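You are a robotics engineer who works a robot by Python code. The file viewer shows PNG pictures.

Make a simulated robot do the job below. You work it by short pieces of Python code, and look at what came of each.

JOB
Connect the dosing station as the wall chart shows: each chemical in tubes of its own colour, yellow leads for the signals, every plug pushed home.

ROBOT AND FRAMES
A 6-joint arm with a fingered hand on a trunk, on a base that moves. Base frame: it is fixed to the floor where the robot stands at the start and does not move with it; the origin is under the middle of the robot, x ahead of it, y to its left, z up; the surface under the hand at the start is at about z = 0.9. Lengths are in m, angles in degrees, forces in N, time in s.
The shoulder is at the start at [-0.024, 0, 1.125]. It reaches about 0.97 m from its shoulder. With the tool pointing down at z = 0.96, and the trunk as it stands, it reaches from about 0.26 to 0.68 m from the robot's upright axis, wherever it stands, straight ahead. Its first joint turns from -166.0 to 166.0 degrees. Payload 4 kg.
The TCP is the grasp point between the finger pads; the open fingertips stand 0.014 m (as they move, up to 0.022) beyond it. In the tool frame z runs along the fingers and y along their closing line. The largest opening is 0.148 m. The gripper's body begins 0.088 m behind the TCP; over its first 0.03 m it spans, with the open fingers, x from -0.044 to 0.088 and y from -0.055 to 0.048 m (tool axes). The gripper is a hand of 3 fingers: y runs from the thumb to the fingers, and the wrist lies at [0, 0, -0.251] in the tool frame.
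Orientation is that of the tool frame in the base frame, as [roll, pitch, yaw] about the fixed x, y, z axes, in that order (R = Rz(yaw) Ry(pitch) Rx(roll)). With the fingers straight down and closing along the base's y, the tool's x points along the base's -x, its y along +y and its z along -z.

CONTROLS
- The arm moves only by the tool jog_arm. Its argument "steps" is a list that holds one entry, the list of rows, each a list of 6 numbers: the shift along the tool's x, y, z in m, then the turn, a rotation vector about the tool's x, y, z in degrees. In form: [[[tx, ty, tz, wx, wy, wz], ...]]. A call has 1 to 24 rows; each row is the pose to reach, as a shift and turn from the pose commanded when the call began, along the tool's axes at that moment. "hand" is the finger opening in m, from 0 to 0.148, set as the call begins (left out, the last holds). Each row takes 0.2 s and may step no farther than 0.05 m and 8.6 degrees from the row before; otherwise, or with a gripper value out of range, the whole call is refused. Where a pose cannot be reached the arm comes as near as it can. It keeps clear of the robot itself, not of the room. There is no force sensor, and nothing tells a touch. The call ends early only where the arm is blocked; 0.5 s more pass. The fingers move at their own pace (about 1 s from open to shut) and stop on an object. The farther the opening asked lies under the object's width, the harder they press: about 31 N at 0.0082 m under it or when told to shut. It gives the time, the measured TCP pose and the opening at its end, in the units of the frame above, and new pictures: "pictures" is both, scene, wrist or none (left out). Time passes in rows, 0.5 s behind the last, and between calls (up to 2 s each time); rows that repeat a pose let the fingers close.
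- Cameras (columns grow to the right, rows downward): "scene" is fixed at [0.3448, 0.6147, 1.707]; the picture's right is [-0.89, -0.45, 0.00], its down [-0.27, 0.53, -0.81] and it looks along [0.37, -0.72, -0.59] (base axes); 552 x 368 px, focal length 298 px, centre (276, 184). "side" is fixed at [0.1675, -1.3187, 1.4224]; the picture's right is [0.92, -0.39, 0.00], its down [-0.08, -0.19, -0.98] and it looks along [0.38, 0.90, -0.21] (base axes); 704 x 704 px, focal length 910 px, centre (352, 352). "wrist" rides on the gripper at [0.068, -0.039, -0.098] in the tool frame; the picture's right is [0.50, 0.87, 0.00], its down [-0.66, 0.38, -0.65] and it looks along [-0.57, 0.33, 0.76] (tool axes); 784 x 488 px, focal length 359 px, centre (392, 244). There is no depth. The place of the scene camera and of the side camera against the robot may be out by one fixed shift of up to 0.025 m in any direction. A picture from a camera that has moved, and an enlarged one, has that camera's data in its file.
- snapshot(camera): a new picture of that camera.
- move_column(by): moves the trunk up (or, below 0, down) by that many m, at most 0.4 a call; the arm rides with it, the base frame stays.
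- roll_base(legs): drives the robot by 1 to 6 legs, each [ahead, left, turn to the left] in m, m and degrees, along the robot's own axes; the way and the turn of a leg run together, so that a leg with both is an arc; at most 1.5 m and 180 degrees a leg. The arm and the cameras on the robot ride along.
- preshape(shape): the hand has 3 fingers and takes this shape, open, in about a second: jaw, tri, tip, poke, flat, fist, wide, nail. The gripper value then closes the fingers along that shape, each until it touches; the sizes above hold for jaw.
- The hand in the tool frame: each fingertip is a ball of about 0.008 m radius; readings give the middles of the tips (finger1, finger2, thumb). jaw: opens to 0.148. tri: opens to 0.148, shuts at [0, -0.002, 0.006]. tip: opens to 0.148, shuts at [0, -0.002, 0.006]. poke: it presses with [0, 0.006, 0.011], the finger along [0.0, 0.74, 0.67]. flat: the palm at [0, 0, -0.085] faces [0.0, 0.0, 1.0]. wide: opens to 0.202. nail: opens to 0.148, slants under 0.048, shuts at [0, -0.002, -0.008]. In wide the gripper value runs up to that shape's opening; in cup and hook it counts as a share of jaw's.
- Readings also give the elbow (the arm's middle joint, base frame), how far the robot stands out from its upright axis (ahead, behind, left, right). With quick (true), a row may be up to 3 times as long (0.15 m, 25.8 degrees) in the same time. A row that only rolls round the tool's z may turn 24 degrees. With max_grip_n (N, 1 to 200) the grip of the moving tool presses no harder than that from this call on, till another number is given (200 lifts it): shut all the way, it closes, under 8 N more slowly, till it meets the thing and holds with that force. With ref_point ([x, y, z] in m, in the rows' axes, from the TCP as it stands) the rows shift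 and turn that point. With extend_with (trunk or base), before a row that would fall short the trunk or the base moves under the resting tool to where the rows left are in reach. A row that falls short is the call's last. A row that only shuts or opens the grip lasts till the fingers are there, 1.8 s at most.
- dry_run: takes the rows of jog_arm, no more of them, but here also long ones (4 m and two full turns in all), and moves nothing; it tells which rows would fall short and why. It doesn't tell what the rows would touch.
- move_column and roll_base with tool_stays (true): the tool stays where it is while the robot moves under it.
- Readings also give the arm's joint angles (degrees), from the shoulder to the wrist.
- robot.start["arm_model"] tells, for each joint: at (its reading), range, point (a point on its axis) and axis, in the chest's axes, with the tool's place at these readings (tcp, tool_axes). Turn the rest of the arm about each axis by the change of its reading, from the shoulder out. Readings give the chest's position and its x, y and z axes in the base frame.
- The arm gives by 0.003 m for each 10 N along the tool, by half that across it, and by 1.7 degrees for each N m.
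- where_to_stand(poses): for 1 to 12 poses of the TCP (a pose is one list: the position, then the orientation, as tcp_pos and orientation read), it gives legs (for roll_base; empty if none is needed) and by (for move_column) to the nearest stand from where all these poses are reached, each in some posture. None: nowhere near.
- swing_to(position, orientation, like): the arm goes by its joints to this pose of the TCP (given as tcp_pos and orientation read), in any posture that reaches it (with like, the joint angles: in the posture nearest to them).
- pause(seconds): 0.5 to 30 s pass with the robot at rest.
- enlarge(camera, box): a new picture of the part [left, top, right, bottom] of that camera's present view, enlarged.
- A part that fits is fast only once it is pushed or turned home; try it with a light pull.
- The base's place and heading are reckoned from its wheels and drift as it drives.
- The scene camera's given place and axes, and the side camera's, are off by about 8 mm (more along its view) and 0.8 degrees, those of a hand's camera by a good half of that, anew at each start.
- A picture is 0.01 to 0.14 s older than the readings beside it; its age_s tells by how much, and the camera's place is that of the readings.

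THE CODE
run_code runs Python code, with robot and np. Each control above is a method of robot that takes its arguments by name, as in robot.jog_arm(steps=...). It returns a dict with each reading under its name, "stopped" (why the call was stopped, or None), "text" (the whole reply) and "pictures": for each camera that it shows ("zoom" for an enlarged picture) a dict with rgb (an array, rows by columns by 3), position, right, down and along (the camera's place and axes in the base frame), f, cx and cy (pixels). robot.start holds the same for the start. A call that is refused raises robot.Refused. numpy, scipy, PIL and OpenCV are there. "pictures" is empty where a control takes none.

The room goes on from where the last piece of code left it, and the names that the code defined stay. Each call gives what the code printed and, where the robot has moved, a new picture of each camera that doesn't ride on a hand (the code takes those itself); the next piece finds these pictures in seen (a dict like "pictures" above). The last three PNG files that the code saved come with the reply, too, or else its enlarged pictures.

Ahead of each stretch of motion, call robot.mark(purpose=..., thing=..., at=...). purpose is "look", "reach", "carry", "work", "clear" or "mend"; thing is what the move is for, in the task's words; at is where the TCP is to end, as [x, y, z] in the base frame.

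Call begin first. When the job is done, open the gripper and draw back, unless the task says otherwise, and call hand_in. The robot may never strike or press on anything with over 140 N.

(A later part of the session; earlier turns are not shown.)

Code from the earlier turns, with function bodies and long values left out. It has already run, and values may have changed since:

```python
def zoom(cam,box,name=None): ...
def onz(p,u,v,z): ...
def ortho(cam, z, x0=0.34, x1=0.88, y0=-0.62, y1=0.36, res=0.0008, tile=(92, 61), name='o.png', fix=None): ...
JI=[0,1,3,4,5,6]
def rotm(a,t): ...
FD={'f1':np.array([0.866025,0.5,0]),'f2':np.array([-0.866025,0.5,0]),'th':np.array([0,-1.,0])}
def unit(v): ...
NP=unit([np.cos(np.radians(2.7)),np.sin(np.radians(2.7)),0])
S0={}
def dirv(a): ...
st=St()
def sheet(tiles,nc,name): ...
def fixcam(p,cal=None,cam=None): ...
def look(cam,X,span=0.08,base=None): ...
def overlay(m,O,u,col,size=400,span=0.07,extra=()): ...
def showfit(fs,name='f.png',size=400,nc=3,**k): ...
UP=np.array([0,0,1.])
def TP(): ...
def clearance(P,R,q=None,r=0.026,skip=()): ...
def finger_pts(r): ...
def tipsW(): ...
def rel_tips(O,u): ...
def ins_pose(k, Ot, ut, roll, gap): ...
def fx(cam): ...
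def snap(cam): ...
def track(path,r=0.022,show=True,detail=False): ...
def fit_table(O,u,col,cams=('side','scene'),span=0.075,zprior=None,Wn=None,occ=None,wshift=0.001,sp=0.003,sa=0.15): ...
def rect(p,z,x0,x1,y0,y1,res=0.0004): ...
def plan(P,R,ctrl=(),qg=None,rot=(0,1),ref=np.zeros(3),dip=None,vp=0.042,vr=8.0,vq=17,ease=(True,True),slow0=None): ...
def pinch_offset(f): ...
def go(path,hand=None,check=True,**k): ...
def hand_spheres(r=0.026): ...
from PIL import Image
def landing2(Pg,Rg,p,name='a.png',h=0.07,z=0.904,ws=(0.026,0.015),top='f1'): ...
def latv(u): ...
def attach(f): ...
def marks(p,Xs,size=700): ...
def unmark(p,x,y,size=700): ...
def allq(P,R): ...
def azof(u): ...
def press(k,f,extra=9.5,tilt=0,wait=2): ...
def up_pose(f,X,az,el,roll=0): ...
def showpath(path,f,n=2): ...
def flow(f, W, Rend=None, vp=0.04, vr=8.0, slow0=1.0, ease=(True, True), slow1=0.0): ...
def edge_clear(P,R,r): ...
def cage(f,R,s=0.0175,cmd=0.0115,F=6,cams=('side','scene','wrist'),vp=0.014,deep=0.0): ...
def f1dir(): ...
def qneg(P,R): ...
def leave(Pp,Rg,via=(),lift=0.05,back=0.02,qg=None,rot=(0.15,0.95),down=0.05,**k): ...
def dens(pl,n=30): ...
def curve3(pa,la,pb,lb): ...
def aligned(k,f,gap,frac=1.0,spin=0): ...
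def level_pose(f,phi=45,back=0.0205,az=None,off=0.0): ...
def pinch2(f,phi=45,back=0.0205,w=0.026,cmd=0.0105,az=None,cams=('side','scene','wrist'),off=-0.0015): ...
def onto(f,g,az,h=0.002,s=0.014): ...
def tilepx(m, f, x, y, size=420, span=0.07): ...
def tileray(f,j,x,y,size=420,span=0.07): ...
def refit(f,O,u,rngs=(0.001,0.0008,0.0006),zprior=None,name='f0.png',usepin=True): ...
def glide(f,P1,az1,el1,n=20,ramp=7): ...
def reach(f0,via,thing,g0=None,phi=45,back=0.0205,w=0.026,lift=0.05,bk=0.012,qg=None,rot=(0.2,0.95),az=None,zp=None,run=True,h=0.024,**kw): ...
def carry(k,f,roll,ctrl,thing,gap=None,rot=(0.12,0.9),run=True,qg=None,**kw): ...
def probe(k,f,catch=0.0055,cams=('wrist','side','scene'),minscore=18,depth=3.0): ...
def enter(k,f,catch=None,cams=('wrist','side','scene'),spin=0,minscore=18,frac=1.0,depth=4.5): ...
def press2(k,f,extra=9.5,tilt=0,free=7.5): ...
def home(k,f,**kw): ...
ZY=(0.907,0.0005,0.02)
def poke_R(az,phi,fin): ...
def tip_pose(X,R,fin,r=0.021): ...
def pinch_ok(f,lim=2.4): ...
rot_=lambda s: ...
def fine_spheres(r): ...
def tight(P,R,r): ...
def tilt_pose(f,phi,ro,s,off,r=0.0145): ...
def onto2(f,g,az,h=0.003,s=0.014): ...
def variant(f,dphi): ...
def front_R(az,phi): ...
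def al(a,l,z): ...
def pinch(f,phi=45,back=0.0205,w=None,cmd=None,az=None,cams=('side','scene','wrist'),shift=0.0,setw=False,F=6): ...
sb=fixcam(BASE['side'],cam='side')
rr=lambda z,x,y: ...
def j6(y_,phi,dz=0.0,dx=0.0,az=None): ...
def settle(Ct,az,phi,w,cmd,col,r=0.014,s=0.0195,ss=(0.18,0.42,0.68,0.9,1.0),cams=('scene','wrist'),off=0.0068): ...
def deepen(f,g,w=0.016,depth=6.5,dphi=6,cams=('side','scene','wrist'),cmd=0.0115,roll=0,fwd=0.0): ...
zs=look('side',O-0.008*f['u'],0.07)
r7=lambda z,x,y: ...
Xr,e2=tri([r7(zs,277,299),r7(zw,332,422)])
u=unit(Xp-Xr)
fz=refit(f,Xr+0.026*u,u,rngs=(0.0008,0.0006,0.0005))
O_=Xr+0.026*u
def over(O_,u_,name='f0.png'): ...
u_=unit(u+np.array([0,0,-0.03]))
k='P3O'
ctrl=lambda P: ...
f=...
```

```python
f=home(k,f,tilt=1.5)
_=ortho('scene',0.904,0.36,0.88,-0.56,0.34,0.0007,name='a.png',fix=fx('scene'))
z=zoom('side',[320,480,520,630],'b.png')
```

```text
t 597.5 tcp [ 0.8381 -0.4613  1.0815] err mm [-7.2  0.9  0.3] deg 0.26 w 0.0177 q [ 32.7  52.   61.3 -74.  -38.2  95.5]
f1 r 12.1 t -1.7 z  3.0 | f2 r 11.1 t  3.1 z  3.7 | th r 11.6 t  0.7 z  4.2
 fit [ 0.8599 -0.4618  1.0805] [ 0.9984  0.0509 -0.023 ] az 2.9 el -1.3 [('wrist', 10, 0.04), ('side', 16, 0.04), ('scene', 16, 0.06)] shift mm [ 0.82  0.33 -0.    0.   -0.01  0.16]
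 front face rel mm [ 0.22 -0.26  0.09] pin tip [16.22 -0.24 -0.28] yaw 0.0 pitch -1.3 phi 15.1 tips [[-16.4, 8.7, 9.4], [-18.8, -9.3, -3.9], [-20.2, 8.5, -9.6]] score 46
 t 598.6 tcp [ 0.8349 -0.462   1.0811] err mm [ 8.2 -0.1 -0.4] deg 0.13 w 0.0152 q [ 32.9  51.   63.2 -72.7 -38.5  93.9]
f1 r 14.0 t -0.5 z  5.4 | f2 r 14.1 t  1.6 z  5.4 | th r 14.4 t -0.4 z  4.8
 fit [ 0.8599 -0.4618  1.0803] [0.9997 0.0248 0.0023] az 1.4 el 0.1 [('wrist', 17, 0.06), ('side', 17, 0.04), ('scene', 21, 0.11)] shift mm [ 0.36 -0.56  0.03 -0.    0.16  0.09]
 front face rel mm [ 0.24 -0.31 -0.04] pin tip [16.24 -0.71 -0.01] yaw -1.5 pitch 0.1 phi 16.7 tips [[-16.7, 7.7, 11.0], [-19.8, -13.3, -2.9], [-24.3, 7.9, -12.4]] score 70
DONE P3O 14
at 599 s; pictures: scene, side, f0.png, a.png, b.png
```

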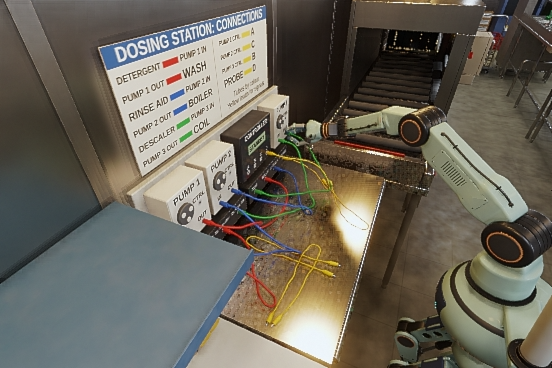

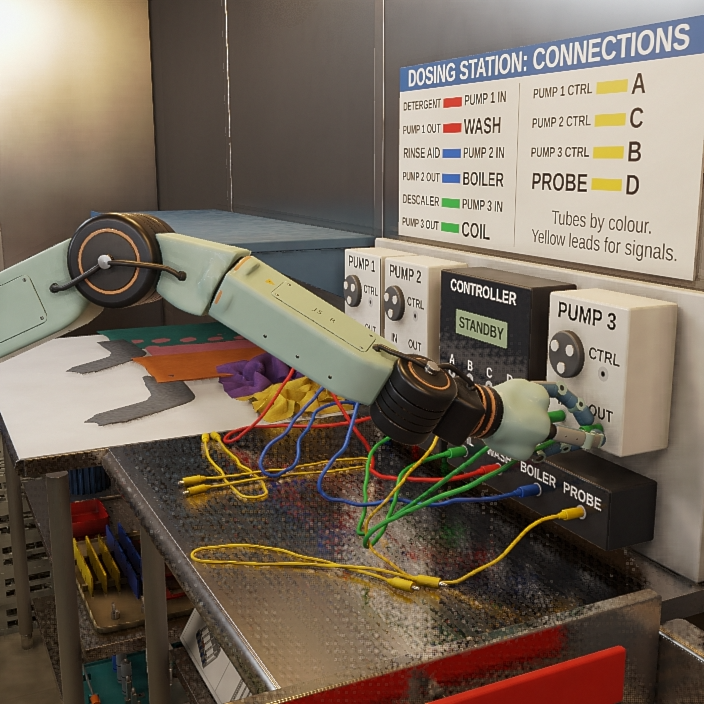

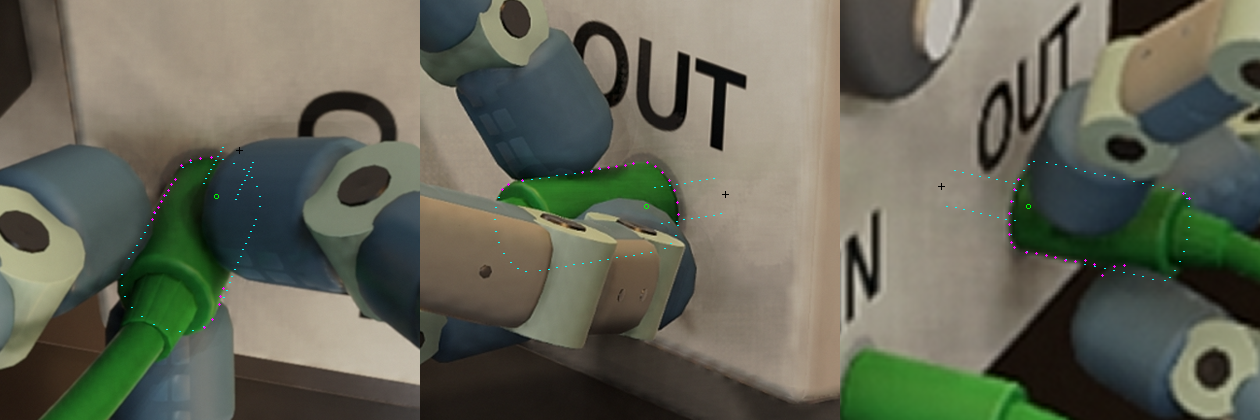

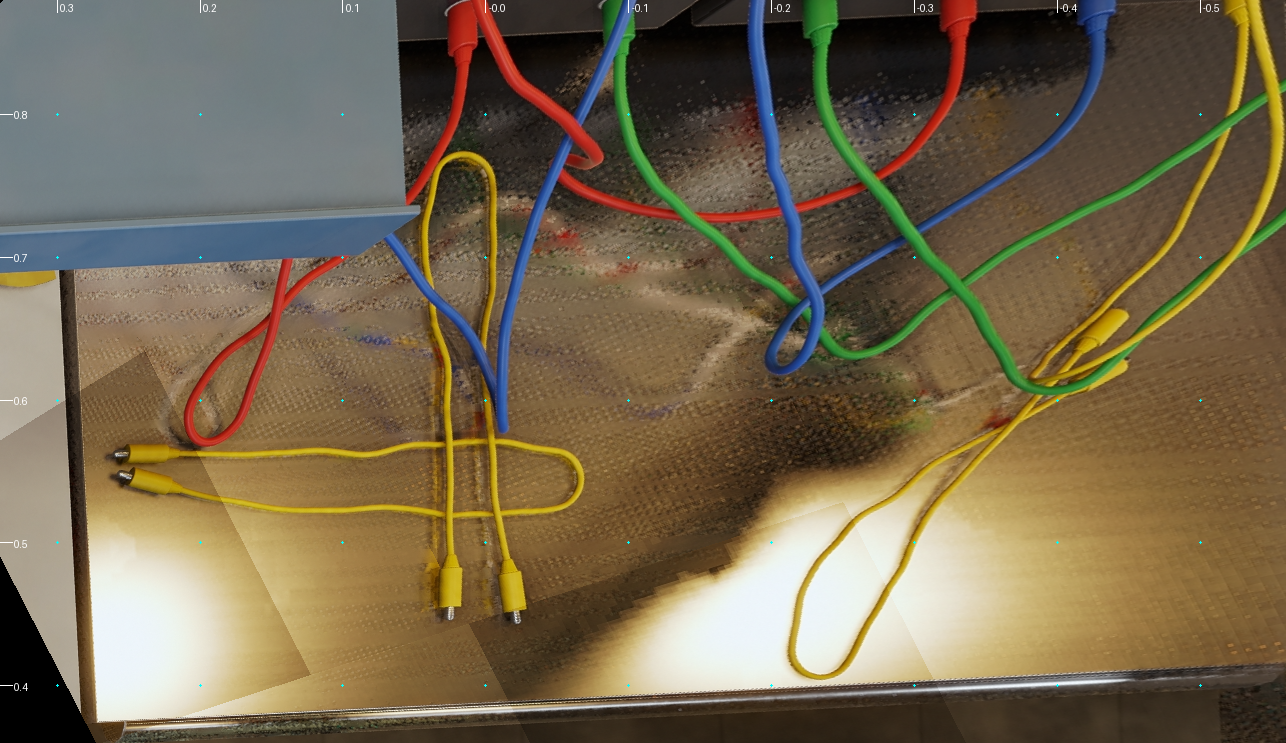

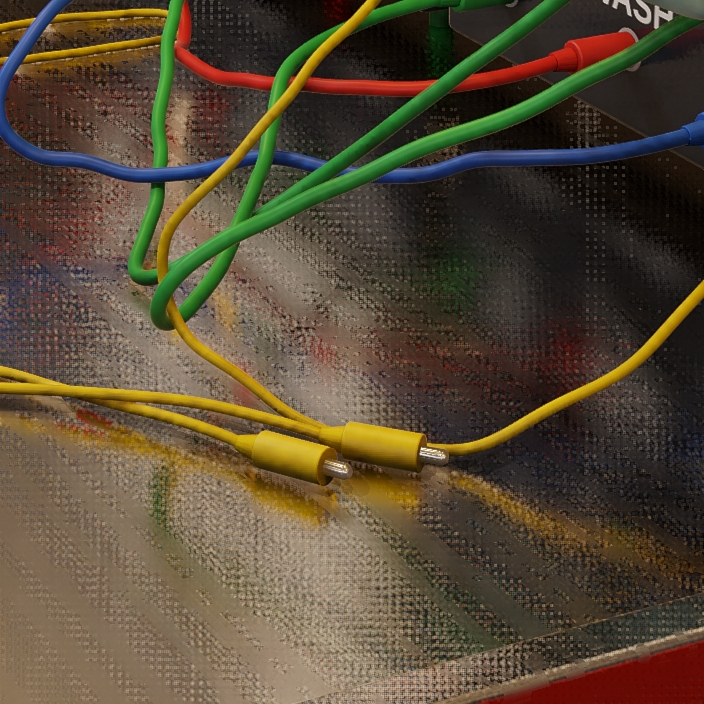

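```python
y4f=fit_table(onz(sb,411,586,0.907),dirv(-57),'y',cams=('side',),zprior=(0.9068,0.00015,0.008),sp=0.002,sa=0.12)
y4b=fit_table(onz(sb,438,583,0.907),dirv(-45),'y',cams=('side',),zprior=(0.9068,0.00015,0.008),sp=0.002,sa=0.12)
showfit([y4f,y4b],'f0.png',380,2)
zc=look('scene',[0.63,-0.40,0.91],0.16);Image.fromarray(zc['rgb']).resize((1104,736)).save('a.png')
OTS,UTS=np.array([0.0048,0.0028,0.0214])+0.0015*unit([0.6375,0.362,0.6801]),unit([0.6375,0.362,0.6801])
print(allq(*level_pose(y4f)),st.q[JI])
for kk in ('P3C','B','C','A','P2C','P1C'):
  print(kk,S0[kk])
  for ro in (-45,-30,-15,0,15,30):
    P,R=ins_pose(kk,OTS,UTS,ro,0);print('  ',ro,allq(P,R),{a:b for a,b in clearance(P,R,None,0.012).items() if b[0]<0.02})
```

```text
fit [ 0.6242 -0.4321  0.9068] [ 0.547  -0.8371  0.0093] az -56.8 el 0.5 [('side', 53, 0.11)] shift mm [-0.   -0.03]
  score 40
 fit [ 0.6578 -0.436   0.9068] [ 0.6921 -0.7218  0.0007] az -46.2 el 0.0 [('side', 54, 0.07)] shift mm [-0. -0.]
  score 45
[[16, 36, 106, -103, 26, -163], [16, 36, 106, 77, -26, 17]] [ 32.9  51.   63.2 -72.7 -38.5  93.9]
P3C [ 0.8596 -0.4616  1.1503]
   -45 [] {'panel': (-0.0022, 'f1tip')}
   -30 [] {'panel': (-0.0022, 'f1tip')}
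   -15 [] {'panel': (-0.0022, 'f1tip'), 'headP3I': (0.0197, 'thdip')}
   0 [] {'panel': (-0.0022, 'f1tip'), 'headP3I': (0.0163, 'thdip')}
   15 [[26, 54, 24, 15, 51, 22]] {'panel': (-0.0022, 'f1tip'), 'headP3I': (0.0145, 'thdip')}
   30 [[22, 45, 45, -1, 32, 25]] {'panel': (-0.0022, 'f1tip'), 'headP3I': (0.0144, 'thdip')}
B [ 0.8453 -0.1762  1.0804]
   -45 [[18, 45, 63, 71, 52, 18], [18, 45, 63, -109, -52, -162]] {'panel': (-0.0022, 'f1tip')}
   -30 [[15, 40, 65, 58, 42, 19], [15, 40, 65, -122, -42, -161]] {'panel': (-0.0022, 'f1tip')}
   -15 [[10, 37, 68, 41, 33, 26], [10, 37, 68, -139, -33, -154]] {'panel': (-0.0022, 'f1tip')}
   0 [[5, 35, 71, 15, 25, 42]] {'panel': (-0.0022, 'f1tip')}
   15 [[1, 34, 73, -23, 23, 69], [1, 34, 73, 157, -23, -111]] {'panel': (-0.0022, 'f1tip')}
   30 [[-4, 35, 74, -57, 28, 93], [-4, 35, 74, 123, -28, -87]] {'panel': (-0.0022, 'f1tip')}
C [ 0.8478 -0.2261  1.0804]
   -45 [[22, 48, 55, 69, 57, 20], [22, 48, 55, -111, -57, -160]] {'panel': (-0.0022, 'f1tip'), 'plugD': (0.0096, 'f2dip'), 'tubeD': (-0.0078, 'f2pip')}
   -30 [[19, 43, 60, 57, 47, 19], [19, 43, 60, -123, -47, -161]] {'panel': (-0.0022, 'f1tip'), 'plugD': (0.0067, 'f2dip'), 'tubeD': (-0.0045, 'f2pip')}
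   -15 [[15, 39, 64, 43, 37, 22], [15, 39, 64, -137, -37, -158]] {'panel': (-0.0022, 'f1tip'), 'plugD': (0.0074, 'f2dip'), 'tubeD': (0.0059, 'f2pip')}
   0 [[10, 37, 68, 21, 28, 33], [10, 37, 68, -159, -28, -147]] {'panel': (-0.0022, 'f1tip'), 'plugD': (0.0114, 'f2dip'), 'tubeD': (0.0168, 'f2dip')}
   15 [[5, 35, 71, -13, 22, 56]] {'panel': (-0.0022, 'f1tip'), 'plugD': (0.0174, 'f2dip')}
   30 [[1, 36, 74, -52, 24, 86], [1, 36, 74, 128, -24, -94]] {'panel': (-0.0022, 'f1tip')}
A [ 0.8428 -0.1262  1.0804]
   -45 [[14, 42, 68, 73, 47, 17], [14, 42, 68, -107, -47, -163]] {'panel': (-0.0022, 'f1tip')}
   -30 [[10, 38, 70, 59, 38, 20], [10, 38, 70, -121, -38, -160]] {'panel': (-0.0022, 'f1tip')}
   -15 [[6, 35, 71, 38, 29, 31], [6, 35, 71, -142, -29, -149]] {'panel': (-0.0022, 'f1tip')}
   0 [[1, 34, 72, 6, 24, 52]] {'panel': (-0.0022, 'f1tip')}
   15 [[-4, 34, 73, -31, 25, 79], [-4, 34, 73, 149, -25, -101]] {'panel': (-0.0022, 'f1tip')}
   30 [[-9, 36, 73, -59, 32, 97], [-9, 36, 73, 121, -32, -83]] {'panel': (-0.0022, 'f1tip')}
P2C [ 0.837  -0.0118  1.1503]
   -45 [[3, 34, 71, 67, 40, 29], [3, 34, 71, -113, -40, -151]] {'panel': (-0.0022, 'f1tip')}
   -30 [[-1, 32, 68, 44, 34, 42], [-1, 32, 68, -136, -34, -138]] {'panel': (-0.0022, 'f1tip')}
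   -15 [[-6, 31, 66, 16, 32, 58]] {'panel': (-0.0022, 'f1tip'), 'headP2I': (0.0196, 'thdip')}
   0 [[-11, 32, 64, -11, 34, 75]] {'panel': (-0.0022, 'f1tip'), 'headP2I': (0.0162, 'thdip')}
   15 [[-16, 34, 62, -34, 40, 85], [-16, 34, 62, 146, -40, -95]] {'panel': (-0.0022, 'f1tip'), 'headP2I': (0.0145, 'thdip')}
   30 [[-20, 37, 60, -52, 47, 91], [-20, 37, 60, 128, -47, -89]] {'panel': (-0.0022, 'f1tip'), 'headP2I': (0.0143, 'thdip')}
P1C [0.829  0.1481 1.1503]
   -45 [[-13, 35, 69, 60, 26, 43], [-13, 35, 69, -120, -26, -137]] {'panel': (-0.0022, 'f1tip')}
   -30 [[-17, 35, 63, 22, 27, 70], [-17, 35, 63, -158, -27, -110]] {'panel': (-0.0022, 'f1tip')}
   -15 [[-21, 37, 56, -7, 35, 87]] {'panel': (-0.0022, 'f1tip'), 'headP1I': (0.0197, 'thdip')}
   0 [[-26, 41, 48, -25, 45, 93], [-26, 41, 48, 155, -45, -87]] {'panel': (-0.0022, 'f1tip'), 'headP1I': (0.0162, 'thdip')}
   15 [[-30, 48, 38, -38, 57, 92], [-30, 48, 38, 142, -57, -88]] {'panel': (-0.0022, 'f1tip'), 'headP1I': (0.0145, 'thdip')}
   30 [[-33, 57, 22, -49, 69, 85], [-33, 57, 22, 131, -69, -95]] {'panel': (-0.0022, 'f1tip'), 'headP1I': (0.0144, 'thdip'), 'shelf': (0.0148, 'cam')}
at 599 s; pictures: f0.png, a.png
```

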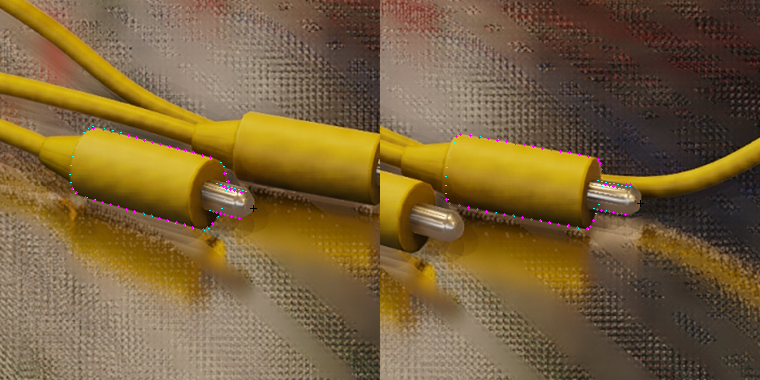

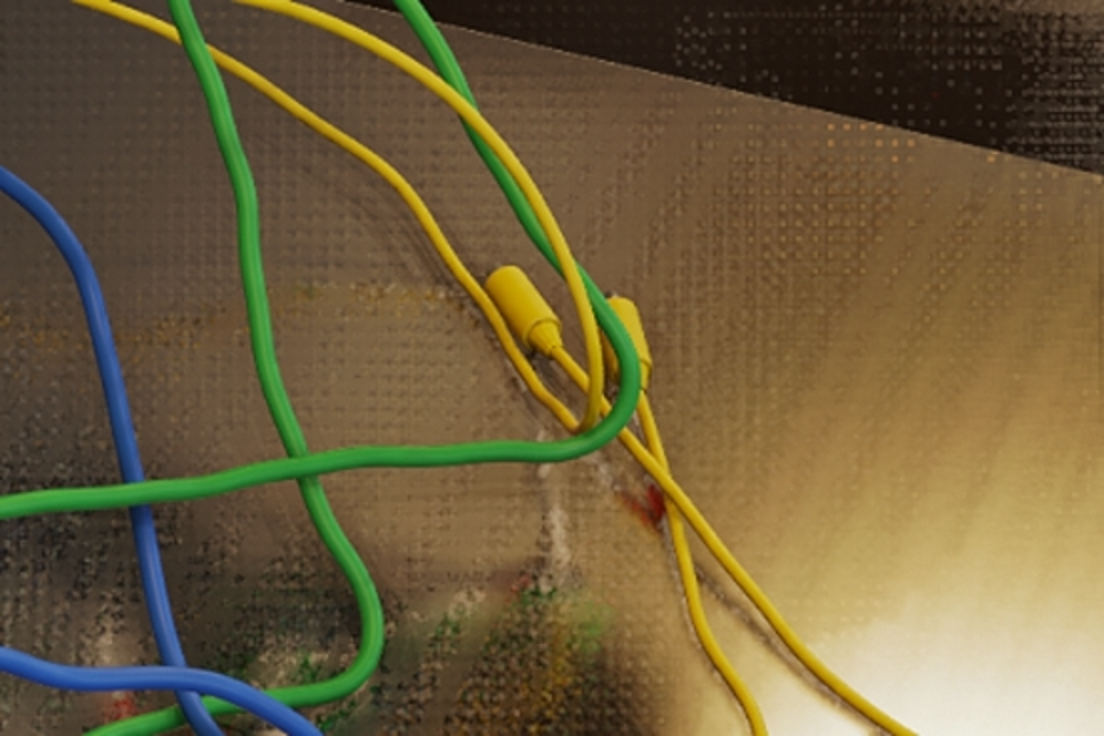

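```python
zs=fixcam(zoom('side',[340,420,540,600]),cam='side');zc=fixcam(zoom('scene',[265,135,365,215]),cam='scene')
sheet([marks(zs,[],700),Image.fromarray(zc['rgb']).resize((1050,700))],2,'a.png')
```

```text
at 599 s; pictures: a.png
```

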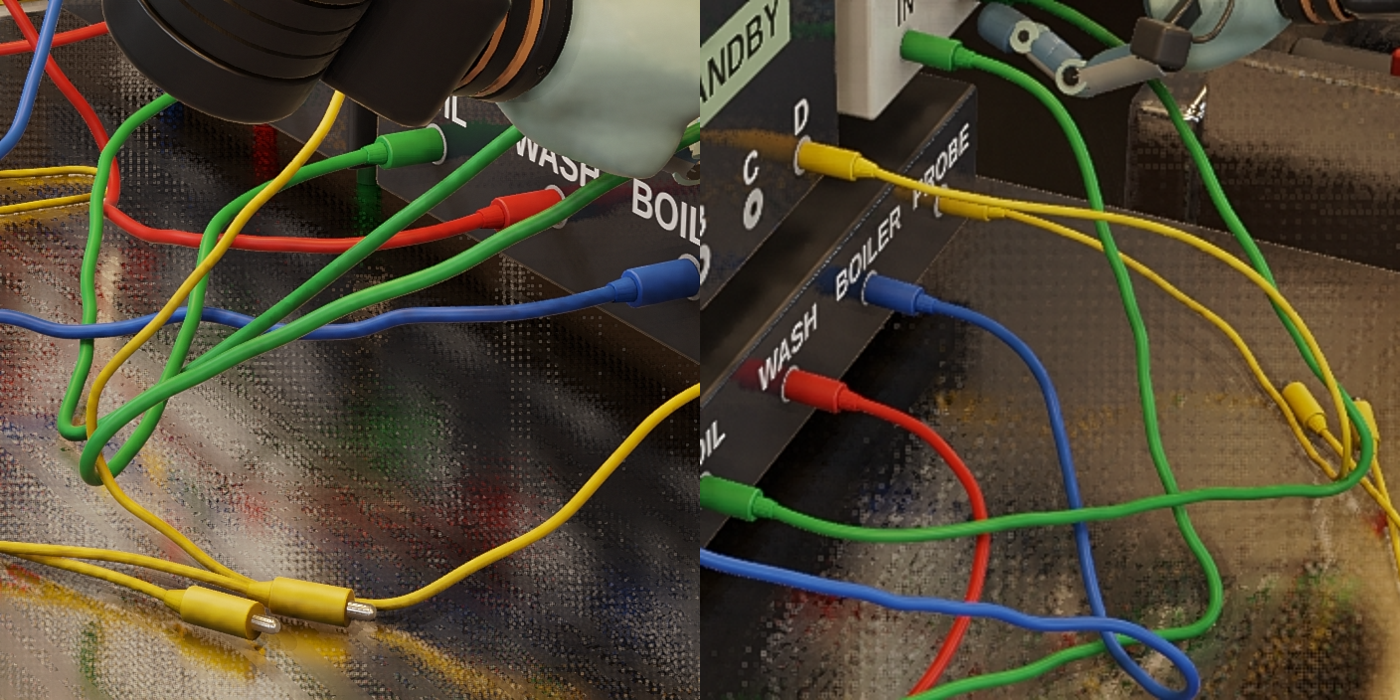

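```python
ps=lambda L:[unmark(zs,x,y,700) for x,y in L];sc=zc['rgb'].shape[1]/1050;pc=lambda L:[((x-700)*sc,y*sc) for x,y in L]
print('GL');curve3(zs,ps([(560,215),(470,260),(360,305),(260,345),(170,385),(105,430),(88,470),(125,455),(170,375)]),zc,pc([(1155,85),(1195,150),(1230,215),(1275,295),(1315,360),(1355,410),(1367,450),(1345,485),(1280,492),(1180,498),(1080,517),(960,530)]))
print('D');curve3(zs,ps([(320,135),(260,200),(200,270),(130,350),(93,410),(110,490),(170,540),(230,578),(400,602),(480,568),(570,505)]),zc,pc([(880,172),(1000,200),(1130,218),(1220,255),(1290,315),(1335,385),(1348,450),(1335,473),(1300,440),(1270,385),(1225,325),(1150,275),(1070,233)]))
```

```text
GL
(563.2, 216.22857142857143) [[0.732, -0.444, 1.04]]
(472.6857142857143, 261.4857142857143) [[0.707, -0.428, 1.022]]
(362.0571428571429, 306.74285714285713) [[0.676, -0.406, 1.003]]
(261.4857142857143, 346.9714285714286) [[0.648, -0.386, 0.985], [0.712, -0.261, 0.929]]
(170.9714285714286, 387.20000000000005) [[0.621, -0.371, 0.969], [0.655, -0.3, 0.936]]
(105.60000000000001, 432.45714285714286) [[0.6, -0.361, 0.952], [0.616, -0.326, 0.935]]
(88.50285714285715, 472.6857142857143) [[0.601, -0.345, 0.93]]
(125.71428571428572, 457.6) [[0.604, -0.371, 0.946], [0.62, -0.334, 0.928]]
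(170.9714285714286, 377.14285714285717) [[0.622, -0.369, 0.972], [0.657, -0.295, 0.938]]
D
(321.8285714285714, 135.77142857142857) [[0.694, -0.343, 1.043], [0.705, -0.323, 1.036]]
(261.4857142857143, 201.14285714285717) [[0.664, -0.354, 1.026], [0.676, -0.331, 1.017]]
(201.14285714285717, 271.54285714285714) [[0.638, -0.358, 1.005], [0.65, -0.335, 0.995]]
(130.74285714285716, 352.0) [[0.613, -0.354, 0.977], [0.624, -0.33, 0.967]]
(93.53142857142858, 412.34285714285716) [[0.602, -0.346, 0.953], [0.608, -0.334, 0.948]]
(110.62857142857143, 492.8) [[0.607, -0.355, 0.927]]
(170.9714285714286, 543.0857142857143) [[0.613, -0.388, 0.919], [0.619, -0.377, 0.914]]
(231.31428571428572, 581.3028571428572) [[0.624, -0.413, 0.914], [0.633, -0.396, 0.905]]
(402.28571428571433, 605.44) [[0.662, -0.463, 0.921], [0.675, -0.44, 0.908]]
(482.7428571428572, 571.2457142857144) [[0.686, -0.474, 0.933], [0.699, -0.452, 0.921]]
(573.2571428571429, 507.8857142857143) [[0.719, -0.476, 0.95], [0.734, -0.452, 0.938]]
at 599 s; pictures: none, as the robot has not moved
```

```python
def dense3(L,n=8):
    L=np.array(L,float);return np.concatenate([np.linspace(a,b,n,endpoint=False) for a,b in zip(L,L[1:])]+[L[-1:]])
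GLc=dense3([(0.82,-0.464,1.08),(0.78,-0.462,1.07),(0.732,-0.444,1.04),(0.707,-0.428,1.022),(0.676,-0.406,1.003),(0.648,-0.386,0.985),(0.621,-0.371,0.969),(0.6,-0.361,0.952),(0.601,-0.345,0.93),(0.62,-0.334,0.928),(0.657,-0.295,0.938),(0.712,-0.24,0.945)])
Dc=dense3([(0.81,-0.278,1.08),(0.76,-0.30,1.07),(0.70,-0.335,1.04),(0.664,-0.35,1.024),(0.638,-0.355,1.003),(0.613,-0.352,0.976),(0.603,-0.345,0.952),(0.607,-0.355,0.927),(0.619,-0.377,0.914),(0.633,-0.396,0.905),(0.675,-0.44,0.908)])
def near(P,R,r,curves):
    out=[]
    for n,c,rad in hand_spheres(r):
        X=P+R@c
        for nm,Cv in curves.items():
            d=np.linalg.norm(Cv-X,axis=1);i=d.argmin()
            if d[i]-rad<0.006: out.append((n,nm,round(float(d[i]-rad-0.003),3),np.round((Cv[i]-X)*1e3).astype(int).tolist()))
    return out
for az in (-57,-50,-45):
    Pg,Rg=level_pose(y4f,45,0.021,az);lt=latv(dirv(az))
    for dl,h in ((0,0),(0,0.02),(-0.03,0.02),(-0.05,0.02)): print(az,dl,h,near(Pg+dl*lt+h*UP,Rg,0.02,dict(GL=GLc,D=Dc)))
```

```text
-57 0 0 [('thbase', 'D', -0.001, [7, -12, -7]), ('thpip', 'GL', 0.002, [-8, 14, 3]), ('thdip', 'D', -0.009, [-3, -2, 0]), ('thtip', 'D', -0.002, [6, 8, 2]), ('thprox', 'GL', 0.002, [-11, -9, -7]), ('thprox', 'D', -0.004, [-8, -5, 1]), ('cam', 'D', -0.008, [3, -14, -4])]
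-57 0 0.02 [('thprox', 'D', -0.007, [-4, -6, -1]), ('cam', 'D', 0.001, [13, -12, -16])]
-57 -0.03 0.02 [('thpip', 'GL', -0.006, [0, 7, 4])]
-57 -0.05 0.02 []
-50 0 0 [('thpip', 'GL', -0.002, [-5, 10, 3]), ('thpip', 'D', -0.002, [-11, -6, 2]), ('thdip', 'D', -0.011, [-1, -1, 1]), ('thtip', 'D', -0.002, [8, 7, 2]), ('thprox', 'GL', -0.003, [-3, -8, -7]), ('thprox', 'D', -0.009, [1, -4, 1]), ('cam', 'D', -0.001, [9, -19, -6])]
-50 0 0.02 [('thpip', 'D', -0.001, [-13, 0, -3]), ('thprox', 'D', -0.007, [3, -5, -4])]
-50 -0.03 0.02 [('thpip', 'GL', -0.004, [5, 7, 7])]
-50 -0.05 0.02 []
-45 0 0 [('thpip', 'GL', -0.005, [-4, 8, 4]), ('thpip', 'D', -0.006, [-5, -7, 2]), ('thdip', 'D', -0.01, [0, 1, 2]), ('thtip', 'D', -0.002, [9, 6, 2]), ('thprox', 'GL', -0.004, [4, -7, -7]), ('thprox', 'D', -0.006, [6, -2, 4])]
-45 0 0.02 [('thpip', 'GL', -0.001, [-11, -5, -4]), ('thpip', 'D', -0.007, [-7, 0, -3]), ('thprox', 'D', -0.003, [10, -3, -4])]
-45 -0.03 0.02 [('thpip', 'GL', -0.0, [9, 9, 7])]
-45 -0.05 0.02 []
at 599 s; pictures: none, as the robot has not moved
```

```python
u4=unit([y4f['u'][0],y4f['u'][1],0]);l4=latv(u4)
def al4(a,l,z): X=y4f['O']+1e-3*(a*u4+l*l4);X[2]=z;return X
def segd(X,A,B):
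    t=np.clip((X-A)@(B-A)/((B-A)@(B-A)),0,1);return np.linalg.norm(X-A-t*(B-A))
X0=al4(10.5,9.5,0.9108);print(X0,finger_pts(0.021))
for az in (-57,-45,-35,-22):
    for phi in (62,72,82):
        R=front_R(az,phi);P,_=tip_pose(X0,R,'th',0.021);fp=finger_pts(0.021)
        tip,dip=[P+R@(FD['th']*a+[0,0,z]) for a,z in (fp[3],fp[2])]
        d=min(segd(tip+(dip-tip)*s,y4b['O'],y4b['O']-0.026*y4b['u']) for s in np.linspace(0,1,8))
        d2=min(segd(tip+(dip-tip)*s,y4f['O']-0.004*u4,y4f['O']-0.026*u4) for s in np.linspace(0,1,8))
        print(az,phi,allq(P,R),'to twin %.1f own %.1f'%(d*1e3,d2*1e3),[(a,b,c) for a,b,c,_ in near(P,R,0.021,dict(GL=GLc,D=Dc))])
```

```text
[ 0.6379 -0.4357  0.9108] [[ 0.036  -0.09  ]
 [ 0.0536 -0.043 ]
 [ 0.0351 -0.0125]
 [ 0.021   0.006 ]]
-57 62 [[24, 39, 90, -31, 24, 121], [24, 39, 90, 149, -24, -59]] to twin 12.4 own 17.7 [('thprox', 'GL', -0.002)]
-57 72 [[26, 42, 80, -10, 36, 99]] to twin 13.1 own 17.8 [('thprox', 'GL', 0.001), ('cam', 'GL', -0.004)]
-57 82 [[28, 47, 68, 0, 51, 90]] to twin 13.6 own 17.8 [('cam', 'GL', -0.013)]
-45 62 [[26, 38, 92, -19, 18, 97], [26, 38, 92, 161, -18, -83]] to twin 13.2 own 17.2 [('thprox', 'GL', 0.003)]
-45 72 [[27, 41, 81, -4, 34, 81]] to twin 13.6 own 17.6 [('cam', 'GL', 0.001)]
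-45 82 [[29, 47, 68, 2, 51, 76]] to twin 14.0 own 17.8 [('cam', 'GL', -0.012)]
-35 62 [[28, 38, 92, -1, 16, 69]] to twin 13.9 own 16.4 []
-35 72 [[29, 42, 81, 2, 33, 65]] to twin 14.2 own 17.2 []
-35 82 [[29, 48, 67, 4, 51, 64]] to twin 14.3 own 17.7 [('cam', 'GL', -0.006)]
-22 62 [[31, 38, 91, 24, 18, 31], [31, 38, 91, -156, -18, -149]] to twin 14.6 own 15.3 []
-22 72 [[30, 42, 80, 11, 34, 45]] to twin 14.7 own 16.4 []
-22 82 [[30, 48, 66, 6, 52, 50]] to twin 14.6 own 17.3 []
at 599 s; pictures: none, as the robot has not moved
```

```python
X0=al4(12,9.3,0.9108);Rp=front_R(-48,61);Pp,_=tip_pose(X0+0.015*UP,Rp,'th',0.021);qg=qneg(Pp,Rp);print(np.round(qg[JI]))
st.target='P3O'
path=plan(Pp,Rp,ctrl=[st.P+0.03*f1dir()-0.02*NP,st.P+0.04*UP-0.06*NP-0.02*TP(),np.array([0.66,-0.57,1.13]),Pp-0.09*l4+0.07*UP,Pp-0.045*l4+0.012*UP],qg=qg,rot=(0.15,0.9),slow0=1.5,vr=8.4)
qs,bad,worst=track(path)
for i in range(0,len(path),1): print(path[i][0],np.round(st.planq[i][JI]),np.round(path[i][1][:,2],2),[(a,b,c) for a,b,c,_ in near(*path[i],0.021,dict(GL=GLc,D=Dc))])
```

```text
[ 25.  36.  92. 156. -20. -75.]
 rows 18 q end [ 25.  36.  92. 156. -20. -75.] min|J6| 20 bad [] clear {'panel': (0.0091, 'f1tip', 0), 'headP3I': (0.0225, 'f1dip', 0), 'tubeP3I': (0.0255, 'thpip', 0), 'table': (0.0161, 'thtip', 17)}
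[ 0.8298 -0.4601  1.0867] [ 33.  50.  65. -73. -38.  94.] [ 0.96  0.07 -0.29] []
[ 0.8172 -0.4617  1.0959] [ 34.  47.  68. -73. -38.  94.] [ 0.95  0.06 -0.3 ] [('thtip', 'GL', 0.001)]
[ 0.7999 -0.4688  1.1024] [ 34.  44.  75. -63. -38.  87.] [ 0.96 -0.01 -0.27] [('thdip', 'GL', 0.003), ('thtip', 'GL', -0.002)]
[ 0.7828 -0.4769  1.1053] [ 33.  40.  83. -46. -36.  74.] [ 0.97 -0.13 -0.23] [('thtip', 'GL', 0.003)]
[ 0.7629 -0.4859  1.1055] [ 32.  37.  90. -30. -35.  62.] [ 0.94 -0.26 -0.22] []
[ 0.7407 -0.4947  1.1027] [ 30.  35.  95. -13. -34.  49.] [ 0.89 -0.39 -0.23] []
[ 0.7172 -0.5024  1.0966] [ 28.  33.  98.   4. -32.  37.] [ 0.83 -0.5  -0.26] []
[ 0.6933 -0.508   1.0871] [ 27.  31. 101.  21. -31.  25.] [ 0.74 -0.59 -0.31] []
[ 0.6701 -0.5112  1.0743] [ 25.  30. 102.  37. -30.  12.] [ 0.65 -0.66 -0.38] []
[ 0.6488 -0.5115  1.0587] [ 24.  29. 102.  54. -28.  -0.] [ 0.55 -0.7  -0.45] []
[ 0.6303 -0.5091  1.041 ] [ 24.  29. 102.  71. -27. -13.] [ 0.47 -0.7  -0.54] []
[ 0.6158 -0.5042  1.0218] [ 24.  29. 101.  88. -26. -25.] [ 0.39 -0.68 -0.62] []
[ 0.606  -0.4972  1.0023] [ 24.  30.  99. 104. -24. -37.] [ 0.33 -0.63 -0.7 ] []
[ 0.6014 -0.4889  0.9835] [ 25.  31.  97. 121. -23. -50.] [ 0.3  -0.55 -0.78] []
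[ 0.602  -0.4799  0.9666] [ 26.  32.  96. 138. -22. -62.] [ 0.29 -0.47 -0.83] []
[ 0.607  -0.4716  0.9536] [ 27.  33.  94. 153. -20. -73.] [ 0.31 -0.39 -0.87] []
[ 0.6197 -0.4604  0.9406] [ 26.  35.  93. 156. -20. -75.] [ 0.32 -0.37 -0.88] []
[ 0.6293 -0.4539  0.9361] [ 25.  36.  92. 156. -20. -75.] [ 0.32 -0.36 -0.87] [('thprox', 'GL', 0.003)]
at 599 s; pictures: none, as the robot has not moved
```

```python
path=plan(Pp,Rp,ctrl=[st.P+0.04*f1dir()-0.02*NP,st.P+0.075*UP-0.06*NP,np.array([0.66,-0.57,1.14]),Pp-0.09*l4+0.07*UP,Pp-0.045*l4+0.012*UP],qg=qg,rot=(0.15,0.9),slow0=1.5,vr=8.4)
qs,bad,worst=track(path);print([[(a,b,c) for a,b,c,_ in near(*p_,0.021,dict(GL=GLc,D=Dc))] for p_ in path[:5]]);assert not bad
robot.mark(purpose='reach',thing='yellow lead for PUMP 2 CTRL: nudge its plug clear of its twin',at=list(map(float,Pp-0.015*UP)))
go(path,hand=0.026,max_grip_n=15);st.target=None
T=tipsW();print(np.round(T,4))
Wn=snap('wrist')
y4f=fit_table(y4f['O'],y4f['u'],'y',cams=('side','wrist'),zprior=(0.9068,0.0002,0.01),Wn=Wn,sp=0.001,sa=0.04)
y4b=fit_table(y4b['O'],y4b['u'],'y',cams=('side','wrist'),zprior=(0.9068,0.0002,0.01),Wn=Wn,sp=0.001,sa=0.04)
showfit([y4f,y4b],'f0.png',380,4);a=rect(Wn,0.907,0.55,0.72,-0.50,-0.33,0.000283);a.save('a.png')
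```

```text
rows 18 q end [ 25.  36.  92. 156. -20. -75.] min|J6| 20 bad [] clear {'panel': (0.008, 'f1tip', 0), 'headP3I': (0.0211, 'f1dip', 1), 'tubeP3I': (0.0238, 'thpip', 1), 'table': (0.0161, 'thtip', 17)}
[[], [], [], [], []]
 t 602.7 tcp [ 0.6274 -0.4553  0.9363] err mm [-1.9 -1.3  0.2] deg 0.3 w 0.0249 q [ 25.4  36.2  92.1 155.1 -19.6 -75. ]
[[ 0.6422 -0.4703  0.9405]
 [ 0.6098 -0.463   0.926 ]
 [ 0.6356 -0.4385  0.9261]]
 fit [ 0.6244 -0.4321  0.9068] [ 0.5478 -0.8366  0.    ] az -56.8 el 0.0 [('side', 0, None), ('wrist', 0, None)] shift mm [ 0.  0.  0. -0.]
  score 0
 fit [ 0.6557 -0.4349  0.9069] [ 0.712  -0.7014 -0.0348] az -44.6 el -2.0 [('side', 31, 0.16), ('wrist', 46, 0.05)] shift mm [ 0.07  0.04 -0.6   0.53]
  score 59
at 603 s; pictures: scene, side, f0.png, a.png
```

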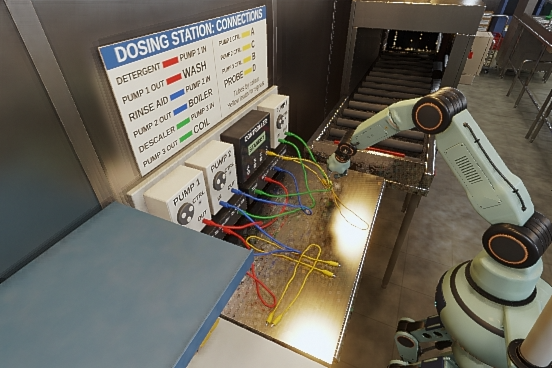

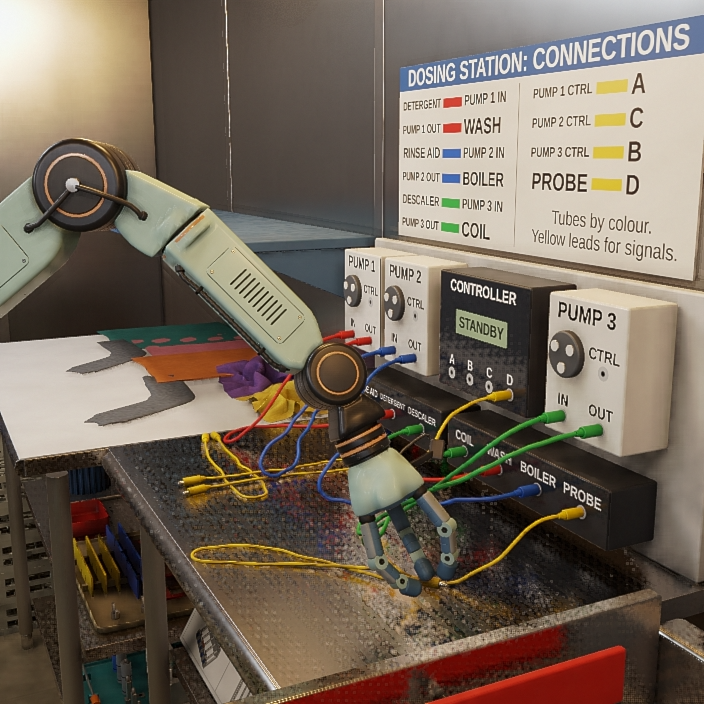

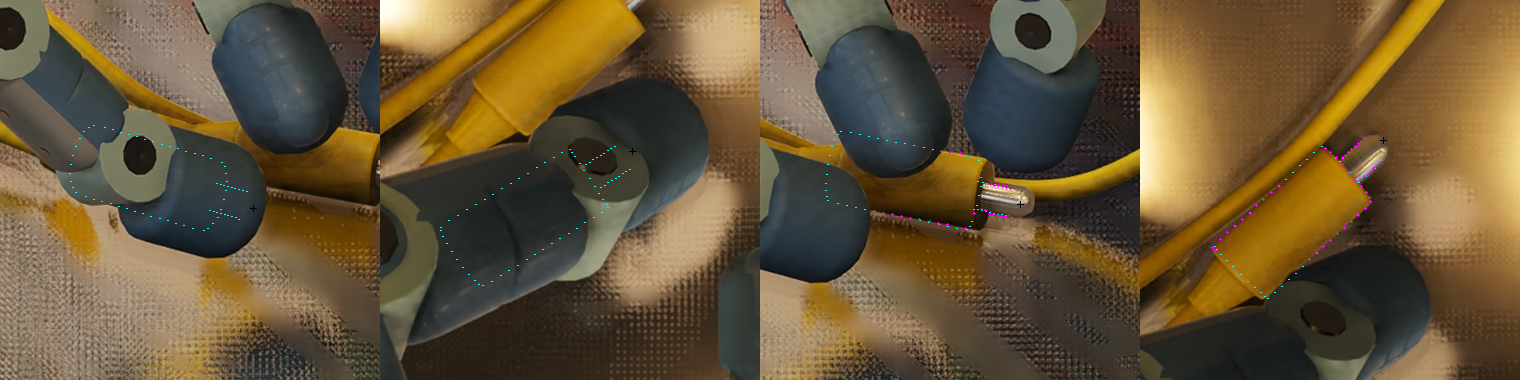

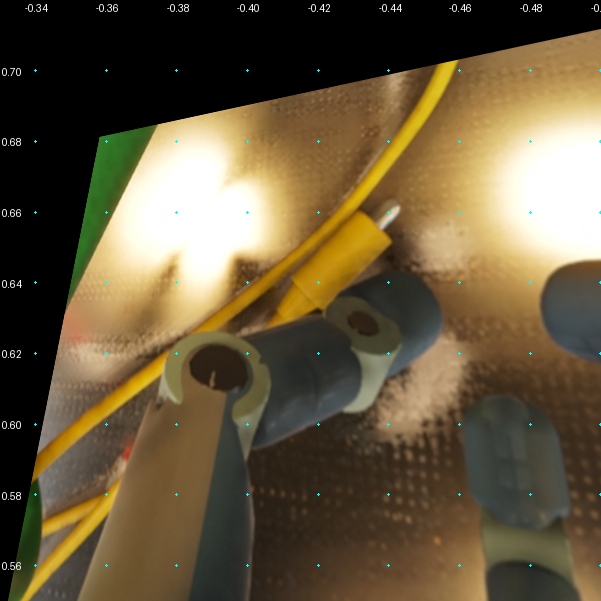

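```python
T0=tipsW()[2];R0=st.R.copy();c=R0.T@(T0-st.P)
pts=[(al4(13,9.5,0.918),0),(al4(12,9,0.9116),0),(al4(8.8,5.5,0.9106),0),(al4(7.6,-3,0.9106),-3),(al4(6.2,-13,0.9106),-8),(al4(3.3,-24,0.9106),-13),(al4(0,-34,0.9106),-18),(al4(-3.5,-42,0.9108),-22)]
path=[(X-rotm(UP,np.radians(a))@R0@c,rotm(UP,np.radians(a))@R0) for X,a in pts];st.planq=None;qs,bad,worst=track(path,r=0.021);assert not bad
robot.mark(purpose='work',thing='yellow lead for PUMP 2 CTRL: nudge its plug clear of its twin',at=list(map(float,path[-1][0])))
go(path);print(np.round(tipsW(),4))
Wn=snap('wrist');a=rect(Wn,0.907,0.52,0.69,-0.50,-0.33,0.000283)
zb=look('side',[0.60,-0.43,0.91],0.12);zc=look('scene',[0.60,-0.42,0.91],0.12);sheet([a,marks(zb,[],600),marks(zc,[],600)],3,'a.png')
```

```text
rows 8 q end [ 25.  36.  97. 137. -26. -38.] min|J6| 18 bad [] clear {'table': (0.0009, 'thtip', 2)}
 t 604.7 tcp [ 0.5737 -0.4631  0.9211] err mm [0.3 1.5 0.1] deg 0.13 w 0.0249 q [ 24.5  35.4  96.7 137.4 -26.5 -37.8]
[[ 0.5818 -0.4826  0.9253]
 [ 0.5545 -0.4638  0.9108]
 [ 0.5882 -0.4519  0.9109]]
at 605 s; pictures: scene, side, a.png
```

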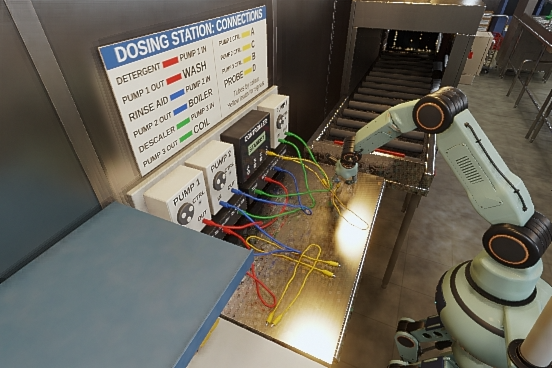

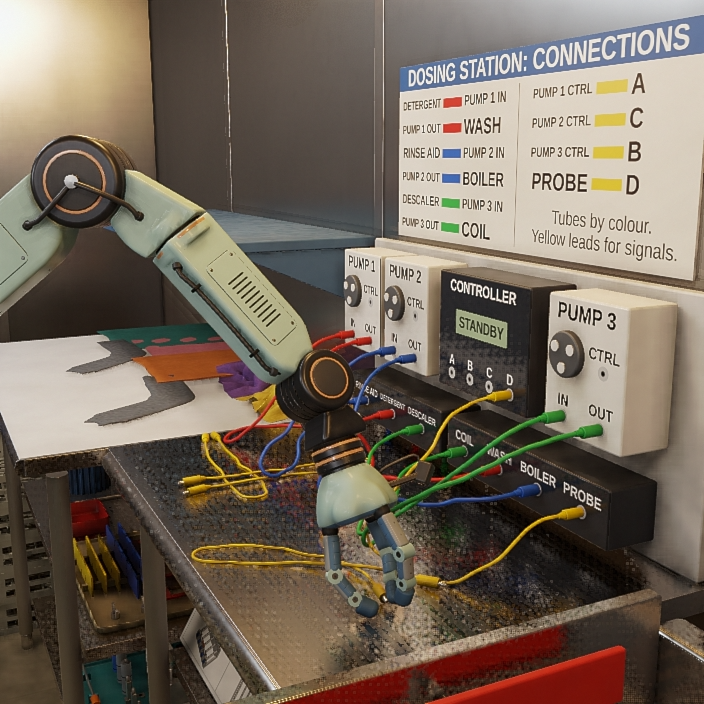

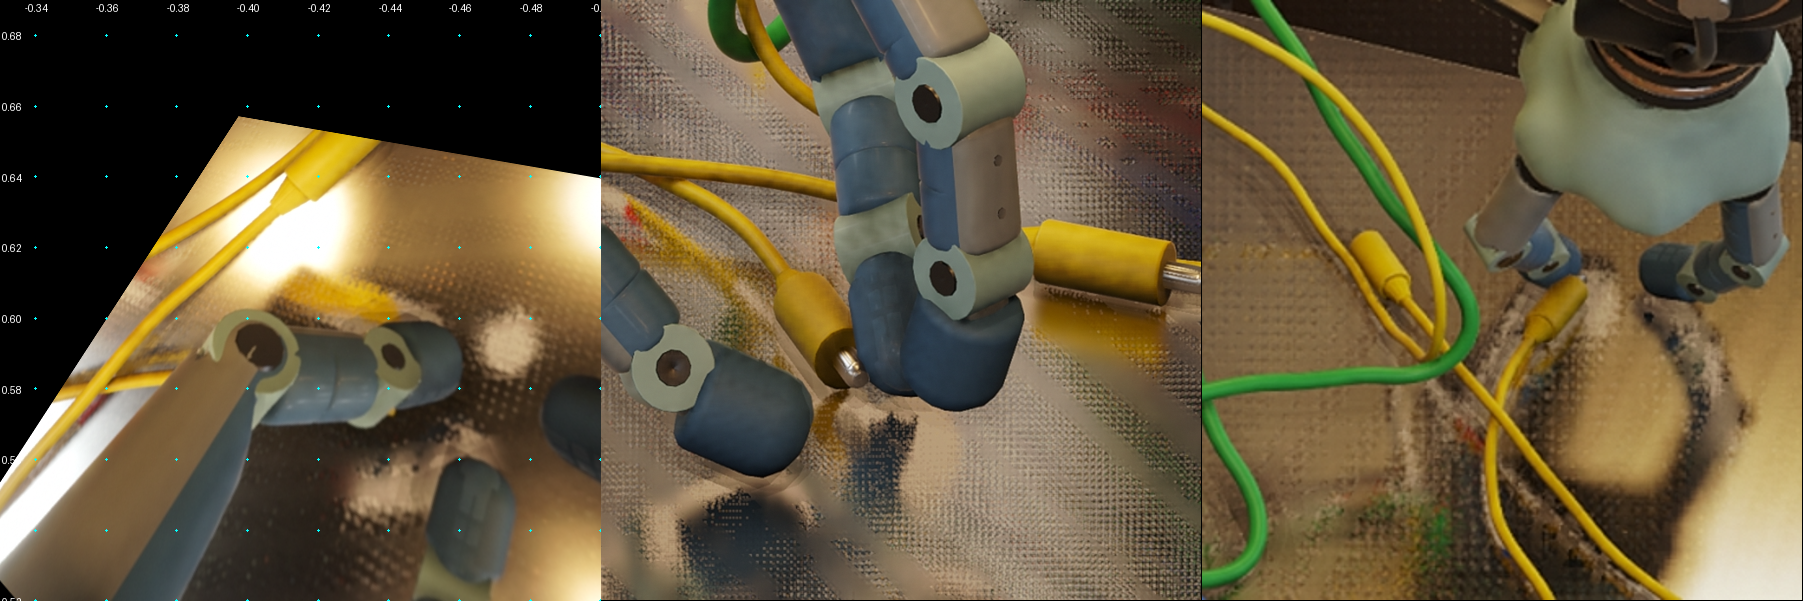

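```python
X=onz(zb,*unmark(zb,838-600,358,600),0.907);print(X)
y4f=fit_table(X,dirv(-97),'y',cams=('side','scene'),zprior=ZY,sp=0.002,sa=0.1)
ye=dict(y4f,O=y4f['O']+np.array([0.005,0,0]),u=dirv(azof(y4f['u'])+5))
Pg,Rg=level_pose(ye,44,0.021);qg=qneg(Pg+0.02*UP,Rg)
path=plan(Pg+0.02*UP,Rg,ctrl=[st.P+0.028*UP+np.array([0.003,0,0])],qg=qg,rot=(0.1,1.0),slow0=0.3);qs,bad,worst=track(path,r=0.021);assert not bad
print(near(Pg,Rg,0.02,dict(GL=GLc,D=Dc)))
robot.mark(purpose='reach',thing='yellow lead plug for PUMP 2 CTRL',at=list(map(float,Pg)))
go(path);Wn=snap('wrist')
f=fit_table(ye['O'],ye['u'],'y',cams=('side','wrist'),zprior=ZY,Wn=Wn,sp=0.003,sa=0.12)
showfit([f],'f0.png',380,3);Pg,Rg=level_pose(f,44,0.021);landing2(Pg,Rg,Wn,ws=(0.026,0.013))
```

```text
[ 0.5813 -0.4415  0.907 ]
 fit [ 0.5821 -0.4421  0.907 ] [-0.1137 -0.9935  0.0078] az -96.5 el 0.4 [('side', 31, 0.06), ('scene', 34, 0.05)] shift mm [-0.08  0.04 -0.18 -0.16]
  score 59
 rows 7 q end [ 12.  41.  91. 118. -52.   5.] min|J6| 28 bad [] clear {'table': (0.0082, 'thtip', 0)}
[('thbase', 'D', -0.004, [-12, -3, 3]), ('thlobe', 'D', -0.005, [-7, -14, -2]), ('camarm', 'D', -0.002, [4, 7, -8])]
 t 606.4 tcp [ 0.5889 -0.4224  0.9342] err mm [ 1.3  0.6 -0.2] deg 0.39 w 0.0257 q [ 11.8  41.1  90.4 118.8 -51.5   4.9]
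 fit [ 0.5905 -0.4429  0.9077] [ 0.0719 -0.9964  0.0447] az -85.9 el 2.6 [('side', 52, 0.13), ('wrist', 44, 0.04)] shift mm [-0.14  0.01 -0.84 -1.46]
  score 62
at 606 s; pictures: scene, side, f0.png, a.png
```

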